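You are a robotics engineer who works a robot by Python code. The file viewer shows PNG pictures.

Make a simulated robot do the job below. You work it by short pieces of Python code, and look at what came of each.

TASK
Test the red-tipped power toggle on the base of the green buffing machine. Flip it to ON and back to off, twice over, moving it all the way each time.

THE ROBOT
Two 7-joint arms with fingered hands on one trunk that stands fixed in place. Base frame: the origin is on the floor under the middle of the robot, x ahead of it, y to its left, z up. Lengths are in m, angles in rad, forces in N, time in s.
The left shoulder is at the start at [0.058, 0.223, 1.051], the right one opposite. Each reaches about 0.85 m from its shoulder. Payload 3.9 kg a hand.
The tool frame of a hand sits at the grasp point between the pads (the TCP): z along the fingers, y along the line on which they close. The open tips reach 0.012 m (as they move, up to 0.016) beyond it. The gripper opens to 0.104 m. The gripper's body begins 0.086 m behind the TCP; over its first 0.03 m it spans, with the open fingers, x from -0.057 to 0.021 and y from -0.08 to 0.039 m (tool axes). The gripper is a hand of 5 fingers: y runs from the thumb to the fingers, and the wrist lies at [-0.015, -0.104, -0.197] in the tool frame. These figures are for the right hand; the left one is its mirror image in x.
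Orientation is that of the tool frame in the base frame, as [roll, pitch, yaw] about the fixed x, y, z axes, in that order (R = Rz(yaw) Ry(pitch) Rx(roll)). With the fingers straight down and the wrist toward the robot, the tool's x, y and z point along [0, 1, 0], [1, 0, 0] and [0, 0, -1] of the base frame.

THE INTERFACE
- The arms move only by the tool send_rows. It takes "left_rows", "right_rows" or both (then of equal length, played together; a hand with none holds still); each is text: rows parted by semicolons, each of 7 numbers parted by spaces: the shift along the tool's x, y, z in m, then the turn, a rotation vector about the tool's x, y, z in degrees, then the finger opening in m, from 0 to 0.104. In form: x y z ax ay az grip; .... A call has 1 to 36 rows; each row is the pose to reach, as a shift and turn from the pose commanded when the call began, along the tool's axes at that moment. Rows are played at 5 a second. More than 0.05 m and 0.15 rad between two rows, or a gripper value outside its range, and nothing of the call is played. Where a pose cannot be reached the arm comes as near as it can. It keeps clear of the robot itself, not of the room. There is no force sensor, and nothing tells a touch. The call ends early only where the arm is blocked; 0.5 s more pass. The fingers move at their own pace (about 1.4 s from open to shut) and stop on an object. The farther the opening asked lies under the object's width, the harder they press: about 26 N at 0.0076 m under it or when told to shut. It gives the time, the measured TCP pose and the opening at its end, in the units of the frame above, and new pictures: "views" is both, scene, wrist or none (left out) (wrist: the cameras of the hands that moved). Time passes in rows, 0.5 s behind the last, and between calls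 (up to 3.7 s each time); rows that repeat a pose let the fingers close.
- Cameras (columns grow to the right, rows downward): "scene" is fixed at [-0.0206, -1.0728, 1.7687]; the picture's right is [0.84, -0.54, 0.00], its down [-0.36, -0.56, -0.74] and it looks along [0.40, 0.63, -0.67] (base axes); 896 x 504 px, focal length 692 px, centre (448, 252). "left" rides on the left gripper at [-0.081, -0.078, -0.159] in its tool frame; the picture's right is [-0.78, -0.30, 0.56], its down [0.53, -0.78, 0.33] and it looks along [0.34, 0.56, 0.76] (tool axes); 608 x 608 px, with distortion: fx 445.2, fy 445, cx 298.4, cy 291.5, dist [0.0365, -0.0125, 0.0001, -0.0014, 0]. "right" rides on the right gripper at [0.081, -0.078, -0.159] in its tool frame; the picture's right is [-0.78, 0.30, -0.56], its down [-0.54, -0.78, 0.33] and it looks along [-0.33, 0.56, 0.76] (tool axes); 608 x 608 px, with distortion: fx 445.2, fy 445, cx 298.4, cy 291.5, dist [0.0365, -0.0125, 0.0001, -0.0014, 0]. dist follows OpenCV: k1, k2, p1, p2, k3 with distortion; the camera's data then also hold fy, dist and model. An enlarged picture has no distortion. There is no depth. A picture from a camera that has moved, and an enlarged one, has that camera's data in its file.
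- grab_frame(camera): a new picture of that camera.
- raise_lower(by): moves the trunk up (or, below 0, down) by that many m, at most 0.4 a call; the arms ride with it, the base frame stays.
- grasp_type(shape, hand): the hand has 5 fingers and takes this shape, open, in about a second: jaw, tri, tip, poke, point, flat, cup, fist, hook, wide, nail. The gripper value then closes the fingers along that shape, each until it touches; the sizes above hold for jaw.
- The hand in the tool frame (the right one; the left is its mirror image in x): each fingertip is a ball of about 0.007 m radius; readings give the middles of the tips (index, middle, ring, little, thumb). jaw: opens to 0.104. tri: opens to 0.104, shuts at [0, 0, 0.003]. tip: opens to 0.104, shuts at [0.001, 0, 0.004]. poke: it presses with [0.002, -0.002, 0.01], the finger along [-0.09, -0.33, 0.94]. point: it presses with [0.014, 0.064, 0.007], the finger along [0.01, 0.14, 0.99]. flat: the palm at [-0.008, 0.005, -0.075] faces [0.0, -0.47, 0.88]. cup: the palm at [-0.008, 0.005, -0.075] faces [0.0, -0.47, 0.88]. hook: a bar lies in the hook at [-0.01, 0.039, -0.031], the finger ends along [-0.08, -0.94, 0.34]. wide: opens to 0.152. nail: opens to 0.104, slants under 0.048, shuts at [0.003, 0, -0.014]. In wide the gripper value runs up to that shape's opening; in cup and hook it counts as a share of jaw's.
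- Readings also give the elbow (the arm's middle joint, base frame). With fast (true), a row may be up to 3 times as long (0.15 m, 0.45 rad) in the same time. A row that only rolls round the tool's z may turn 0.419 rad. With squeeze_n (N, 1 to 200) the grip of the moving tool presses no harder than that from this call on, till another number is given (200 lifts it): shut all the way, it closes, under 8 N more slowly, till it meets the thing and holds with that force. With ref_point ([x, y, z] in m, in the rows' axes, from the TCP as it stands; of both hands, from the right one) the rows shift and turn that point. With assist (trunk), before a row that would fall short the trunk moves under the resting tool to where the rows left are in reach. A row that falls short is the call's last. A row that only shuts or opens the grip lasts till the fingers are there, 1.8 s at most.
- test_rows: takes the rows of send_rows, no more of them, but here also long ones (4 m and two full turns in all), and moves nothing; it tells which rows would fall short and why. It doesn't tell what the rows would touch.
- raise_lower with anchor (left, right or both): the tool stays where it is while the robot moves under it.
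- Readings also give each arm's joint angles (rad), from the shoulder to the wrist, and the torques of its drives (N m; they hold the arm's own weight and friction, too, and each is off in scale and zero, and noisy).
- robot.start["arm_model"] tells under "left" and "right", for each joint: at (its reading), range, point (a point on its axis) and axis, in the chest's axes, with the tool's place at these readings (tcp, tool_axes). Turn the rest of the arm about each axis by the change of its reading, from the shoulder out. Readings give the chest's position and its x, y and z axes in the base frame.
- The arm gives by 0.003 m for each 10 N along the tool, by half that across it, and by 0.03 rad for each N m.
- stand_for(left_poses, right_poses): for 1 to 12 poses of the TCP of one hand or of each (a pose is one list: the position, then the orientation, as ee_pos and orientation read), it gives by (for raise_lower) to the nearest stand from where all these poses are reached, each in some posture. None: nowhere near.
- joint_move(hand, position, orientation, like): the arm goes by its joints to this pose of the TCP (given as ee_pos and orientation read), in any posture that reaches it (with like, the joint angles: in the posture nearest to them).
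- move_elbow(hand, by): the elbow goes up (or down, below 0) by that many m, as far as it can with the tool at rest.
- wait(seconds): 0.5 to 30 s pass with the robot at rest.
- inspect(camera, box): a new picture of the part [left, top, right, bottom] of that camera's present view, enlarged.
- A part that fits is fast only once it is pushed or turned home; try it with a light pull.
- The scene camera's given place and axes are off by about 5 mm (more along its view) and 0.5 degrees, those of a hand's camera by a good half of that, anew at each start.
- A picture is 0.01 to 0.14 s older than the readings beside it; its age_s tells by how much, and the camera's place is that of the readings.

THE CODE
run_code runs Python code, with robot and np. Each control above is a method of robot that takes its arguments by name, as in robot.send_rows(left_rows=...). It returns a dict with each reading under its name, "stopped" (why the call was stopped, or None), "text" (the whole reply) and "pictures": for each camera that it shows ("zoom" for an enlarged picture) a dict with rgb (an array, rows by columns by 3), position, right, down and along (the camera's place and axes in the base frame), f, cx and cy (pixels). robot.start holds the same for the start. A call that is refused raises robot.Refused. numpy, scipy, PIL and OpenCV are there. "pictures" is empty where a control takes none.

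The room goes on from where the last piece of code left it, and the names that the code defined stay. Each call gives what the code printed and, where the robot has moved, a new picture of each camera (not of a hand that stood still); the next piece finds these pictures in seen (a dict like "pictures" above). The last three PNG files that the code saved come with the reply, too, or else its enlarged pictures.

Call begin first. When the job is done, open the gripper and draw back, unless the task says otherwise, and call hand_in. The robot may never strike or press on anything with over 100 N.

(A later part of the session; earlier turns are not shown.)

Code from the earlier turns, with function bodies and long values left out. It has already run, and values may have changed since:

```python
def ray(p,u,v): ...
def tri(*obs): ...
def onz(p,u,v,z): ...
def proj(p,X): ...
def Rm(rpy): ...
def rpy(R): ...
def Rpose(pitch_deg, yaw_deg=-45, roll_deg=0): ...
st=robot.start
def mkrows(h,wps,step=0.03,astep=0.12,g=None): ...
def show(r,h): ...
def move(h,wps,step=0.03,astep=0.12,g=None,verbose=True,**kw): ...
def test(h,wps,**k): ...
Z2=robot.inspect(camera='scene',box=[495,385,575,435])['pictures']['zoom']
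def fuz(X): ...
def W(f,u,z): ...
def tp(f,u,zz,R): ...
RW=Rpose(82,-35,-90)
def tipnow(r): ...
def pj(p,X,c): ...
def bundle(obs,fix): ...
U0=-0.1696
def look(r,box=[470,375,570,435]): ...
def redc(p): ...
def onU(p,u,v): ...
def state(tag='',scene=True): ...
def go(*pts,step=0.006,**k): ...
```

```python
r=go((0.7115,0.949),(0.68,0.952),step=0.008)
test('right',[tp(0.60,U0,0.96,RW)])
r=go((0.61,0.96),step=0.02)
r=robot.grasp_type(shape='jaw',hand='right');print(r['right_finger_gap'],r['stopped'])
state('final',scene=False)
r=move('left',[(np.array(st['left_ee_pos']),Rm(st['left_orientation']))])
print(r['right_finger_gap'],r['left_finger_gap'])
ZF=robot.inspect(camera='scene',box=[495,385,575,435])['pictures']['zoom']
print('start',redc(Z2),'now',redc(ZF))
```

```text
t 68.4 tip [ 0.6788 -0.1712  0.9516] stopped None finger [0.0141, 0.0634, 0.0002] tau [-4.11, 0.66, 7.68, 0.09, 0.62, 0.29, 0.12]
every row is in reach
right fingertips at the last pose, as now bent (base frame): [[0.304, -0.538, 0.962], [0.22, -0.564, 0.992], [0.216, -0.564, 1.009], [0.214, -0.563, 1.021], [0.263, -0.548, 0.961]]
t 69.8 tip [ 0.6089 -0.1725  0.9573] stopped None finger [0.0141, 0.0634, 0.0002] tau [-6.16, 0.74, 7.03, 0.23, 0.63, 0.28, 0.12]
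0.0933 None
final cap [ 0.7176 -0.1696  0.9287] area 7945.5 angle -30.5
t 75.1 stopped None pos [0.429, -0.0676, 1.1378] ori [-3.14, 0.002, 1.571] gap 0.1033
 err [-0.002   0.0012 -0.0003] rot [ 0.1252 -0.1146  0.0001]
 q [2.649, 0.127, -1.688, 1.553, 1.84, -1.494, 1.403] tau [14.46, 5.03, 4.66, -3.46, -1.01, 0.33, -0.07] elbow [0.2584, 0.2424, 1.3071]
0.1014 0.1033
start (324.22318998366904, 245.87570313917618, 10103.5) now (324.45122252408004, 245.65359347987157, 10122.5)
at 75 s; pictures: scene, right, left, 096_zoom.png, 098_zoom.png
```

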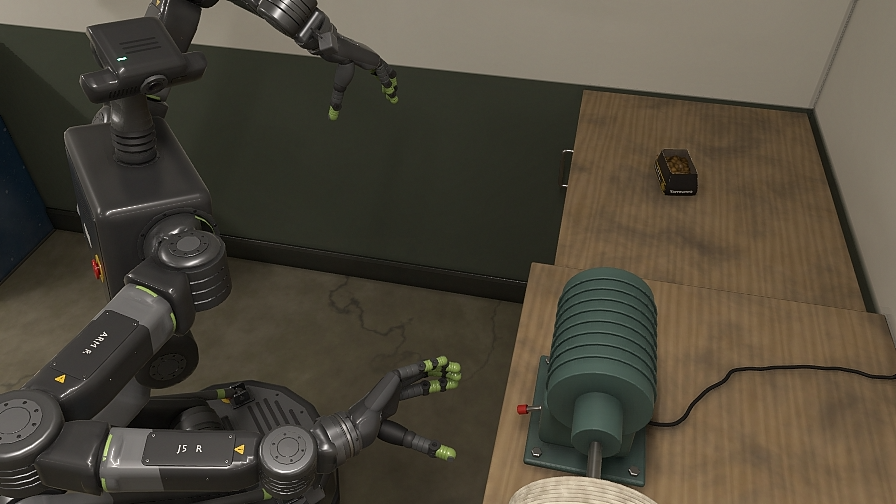

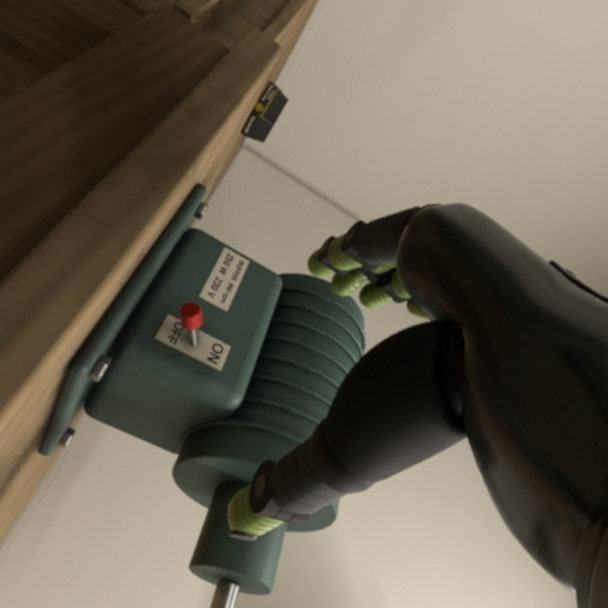

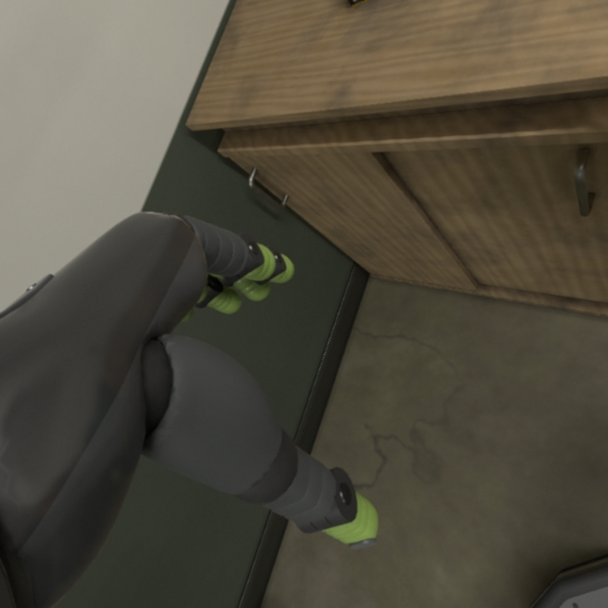

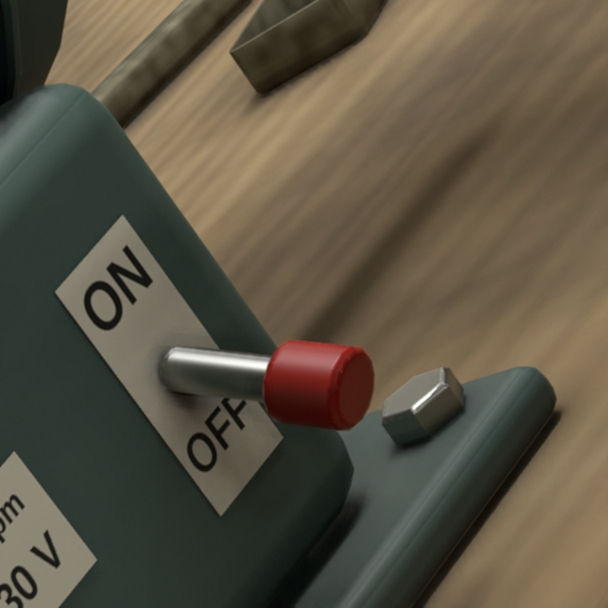

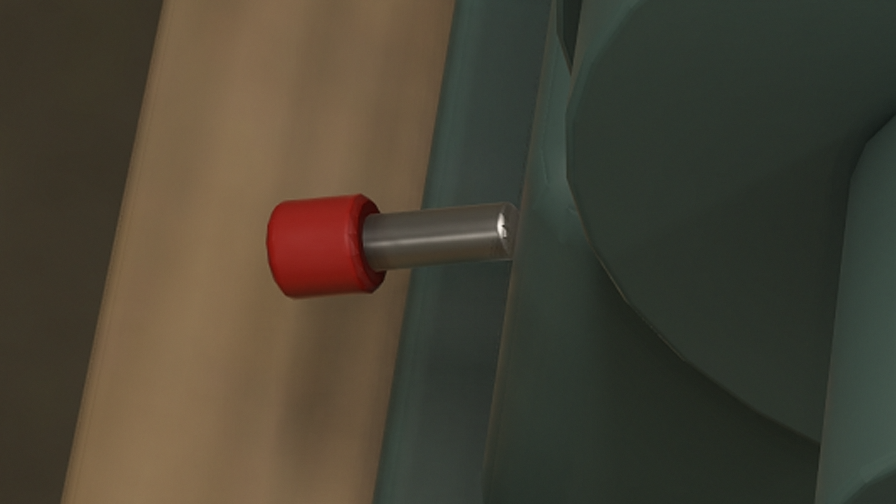

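Request:
hand_in()

```text
Handed in.
```

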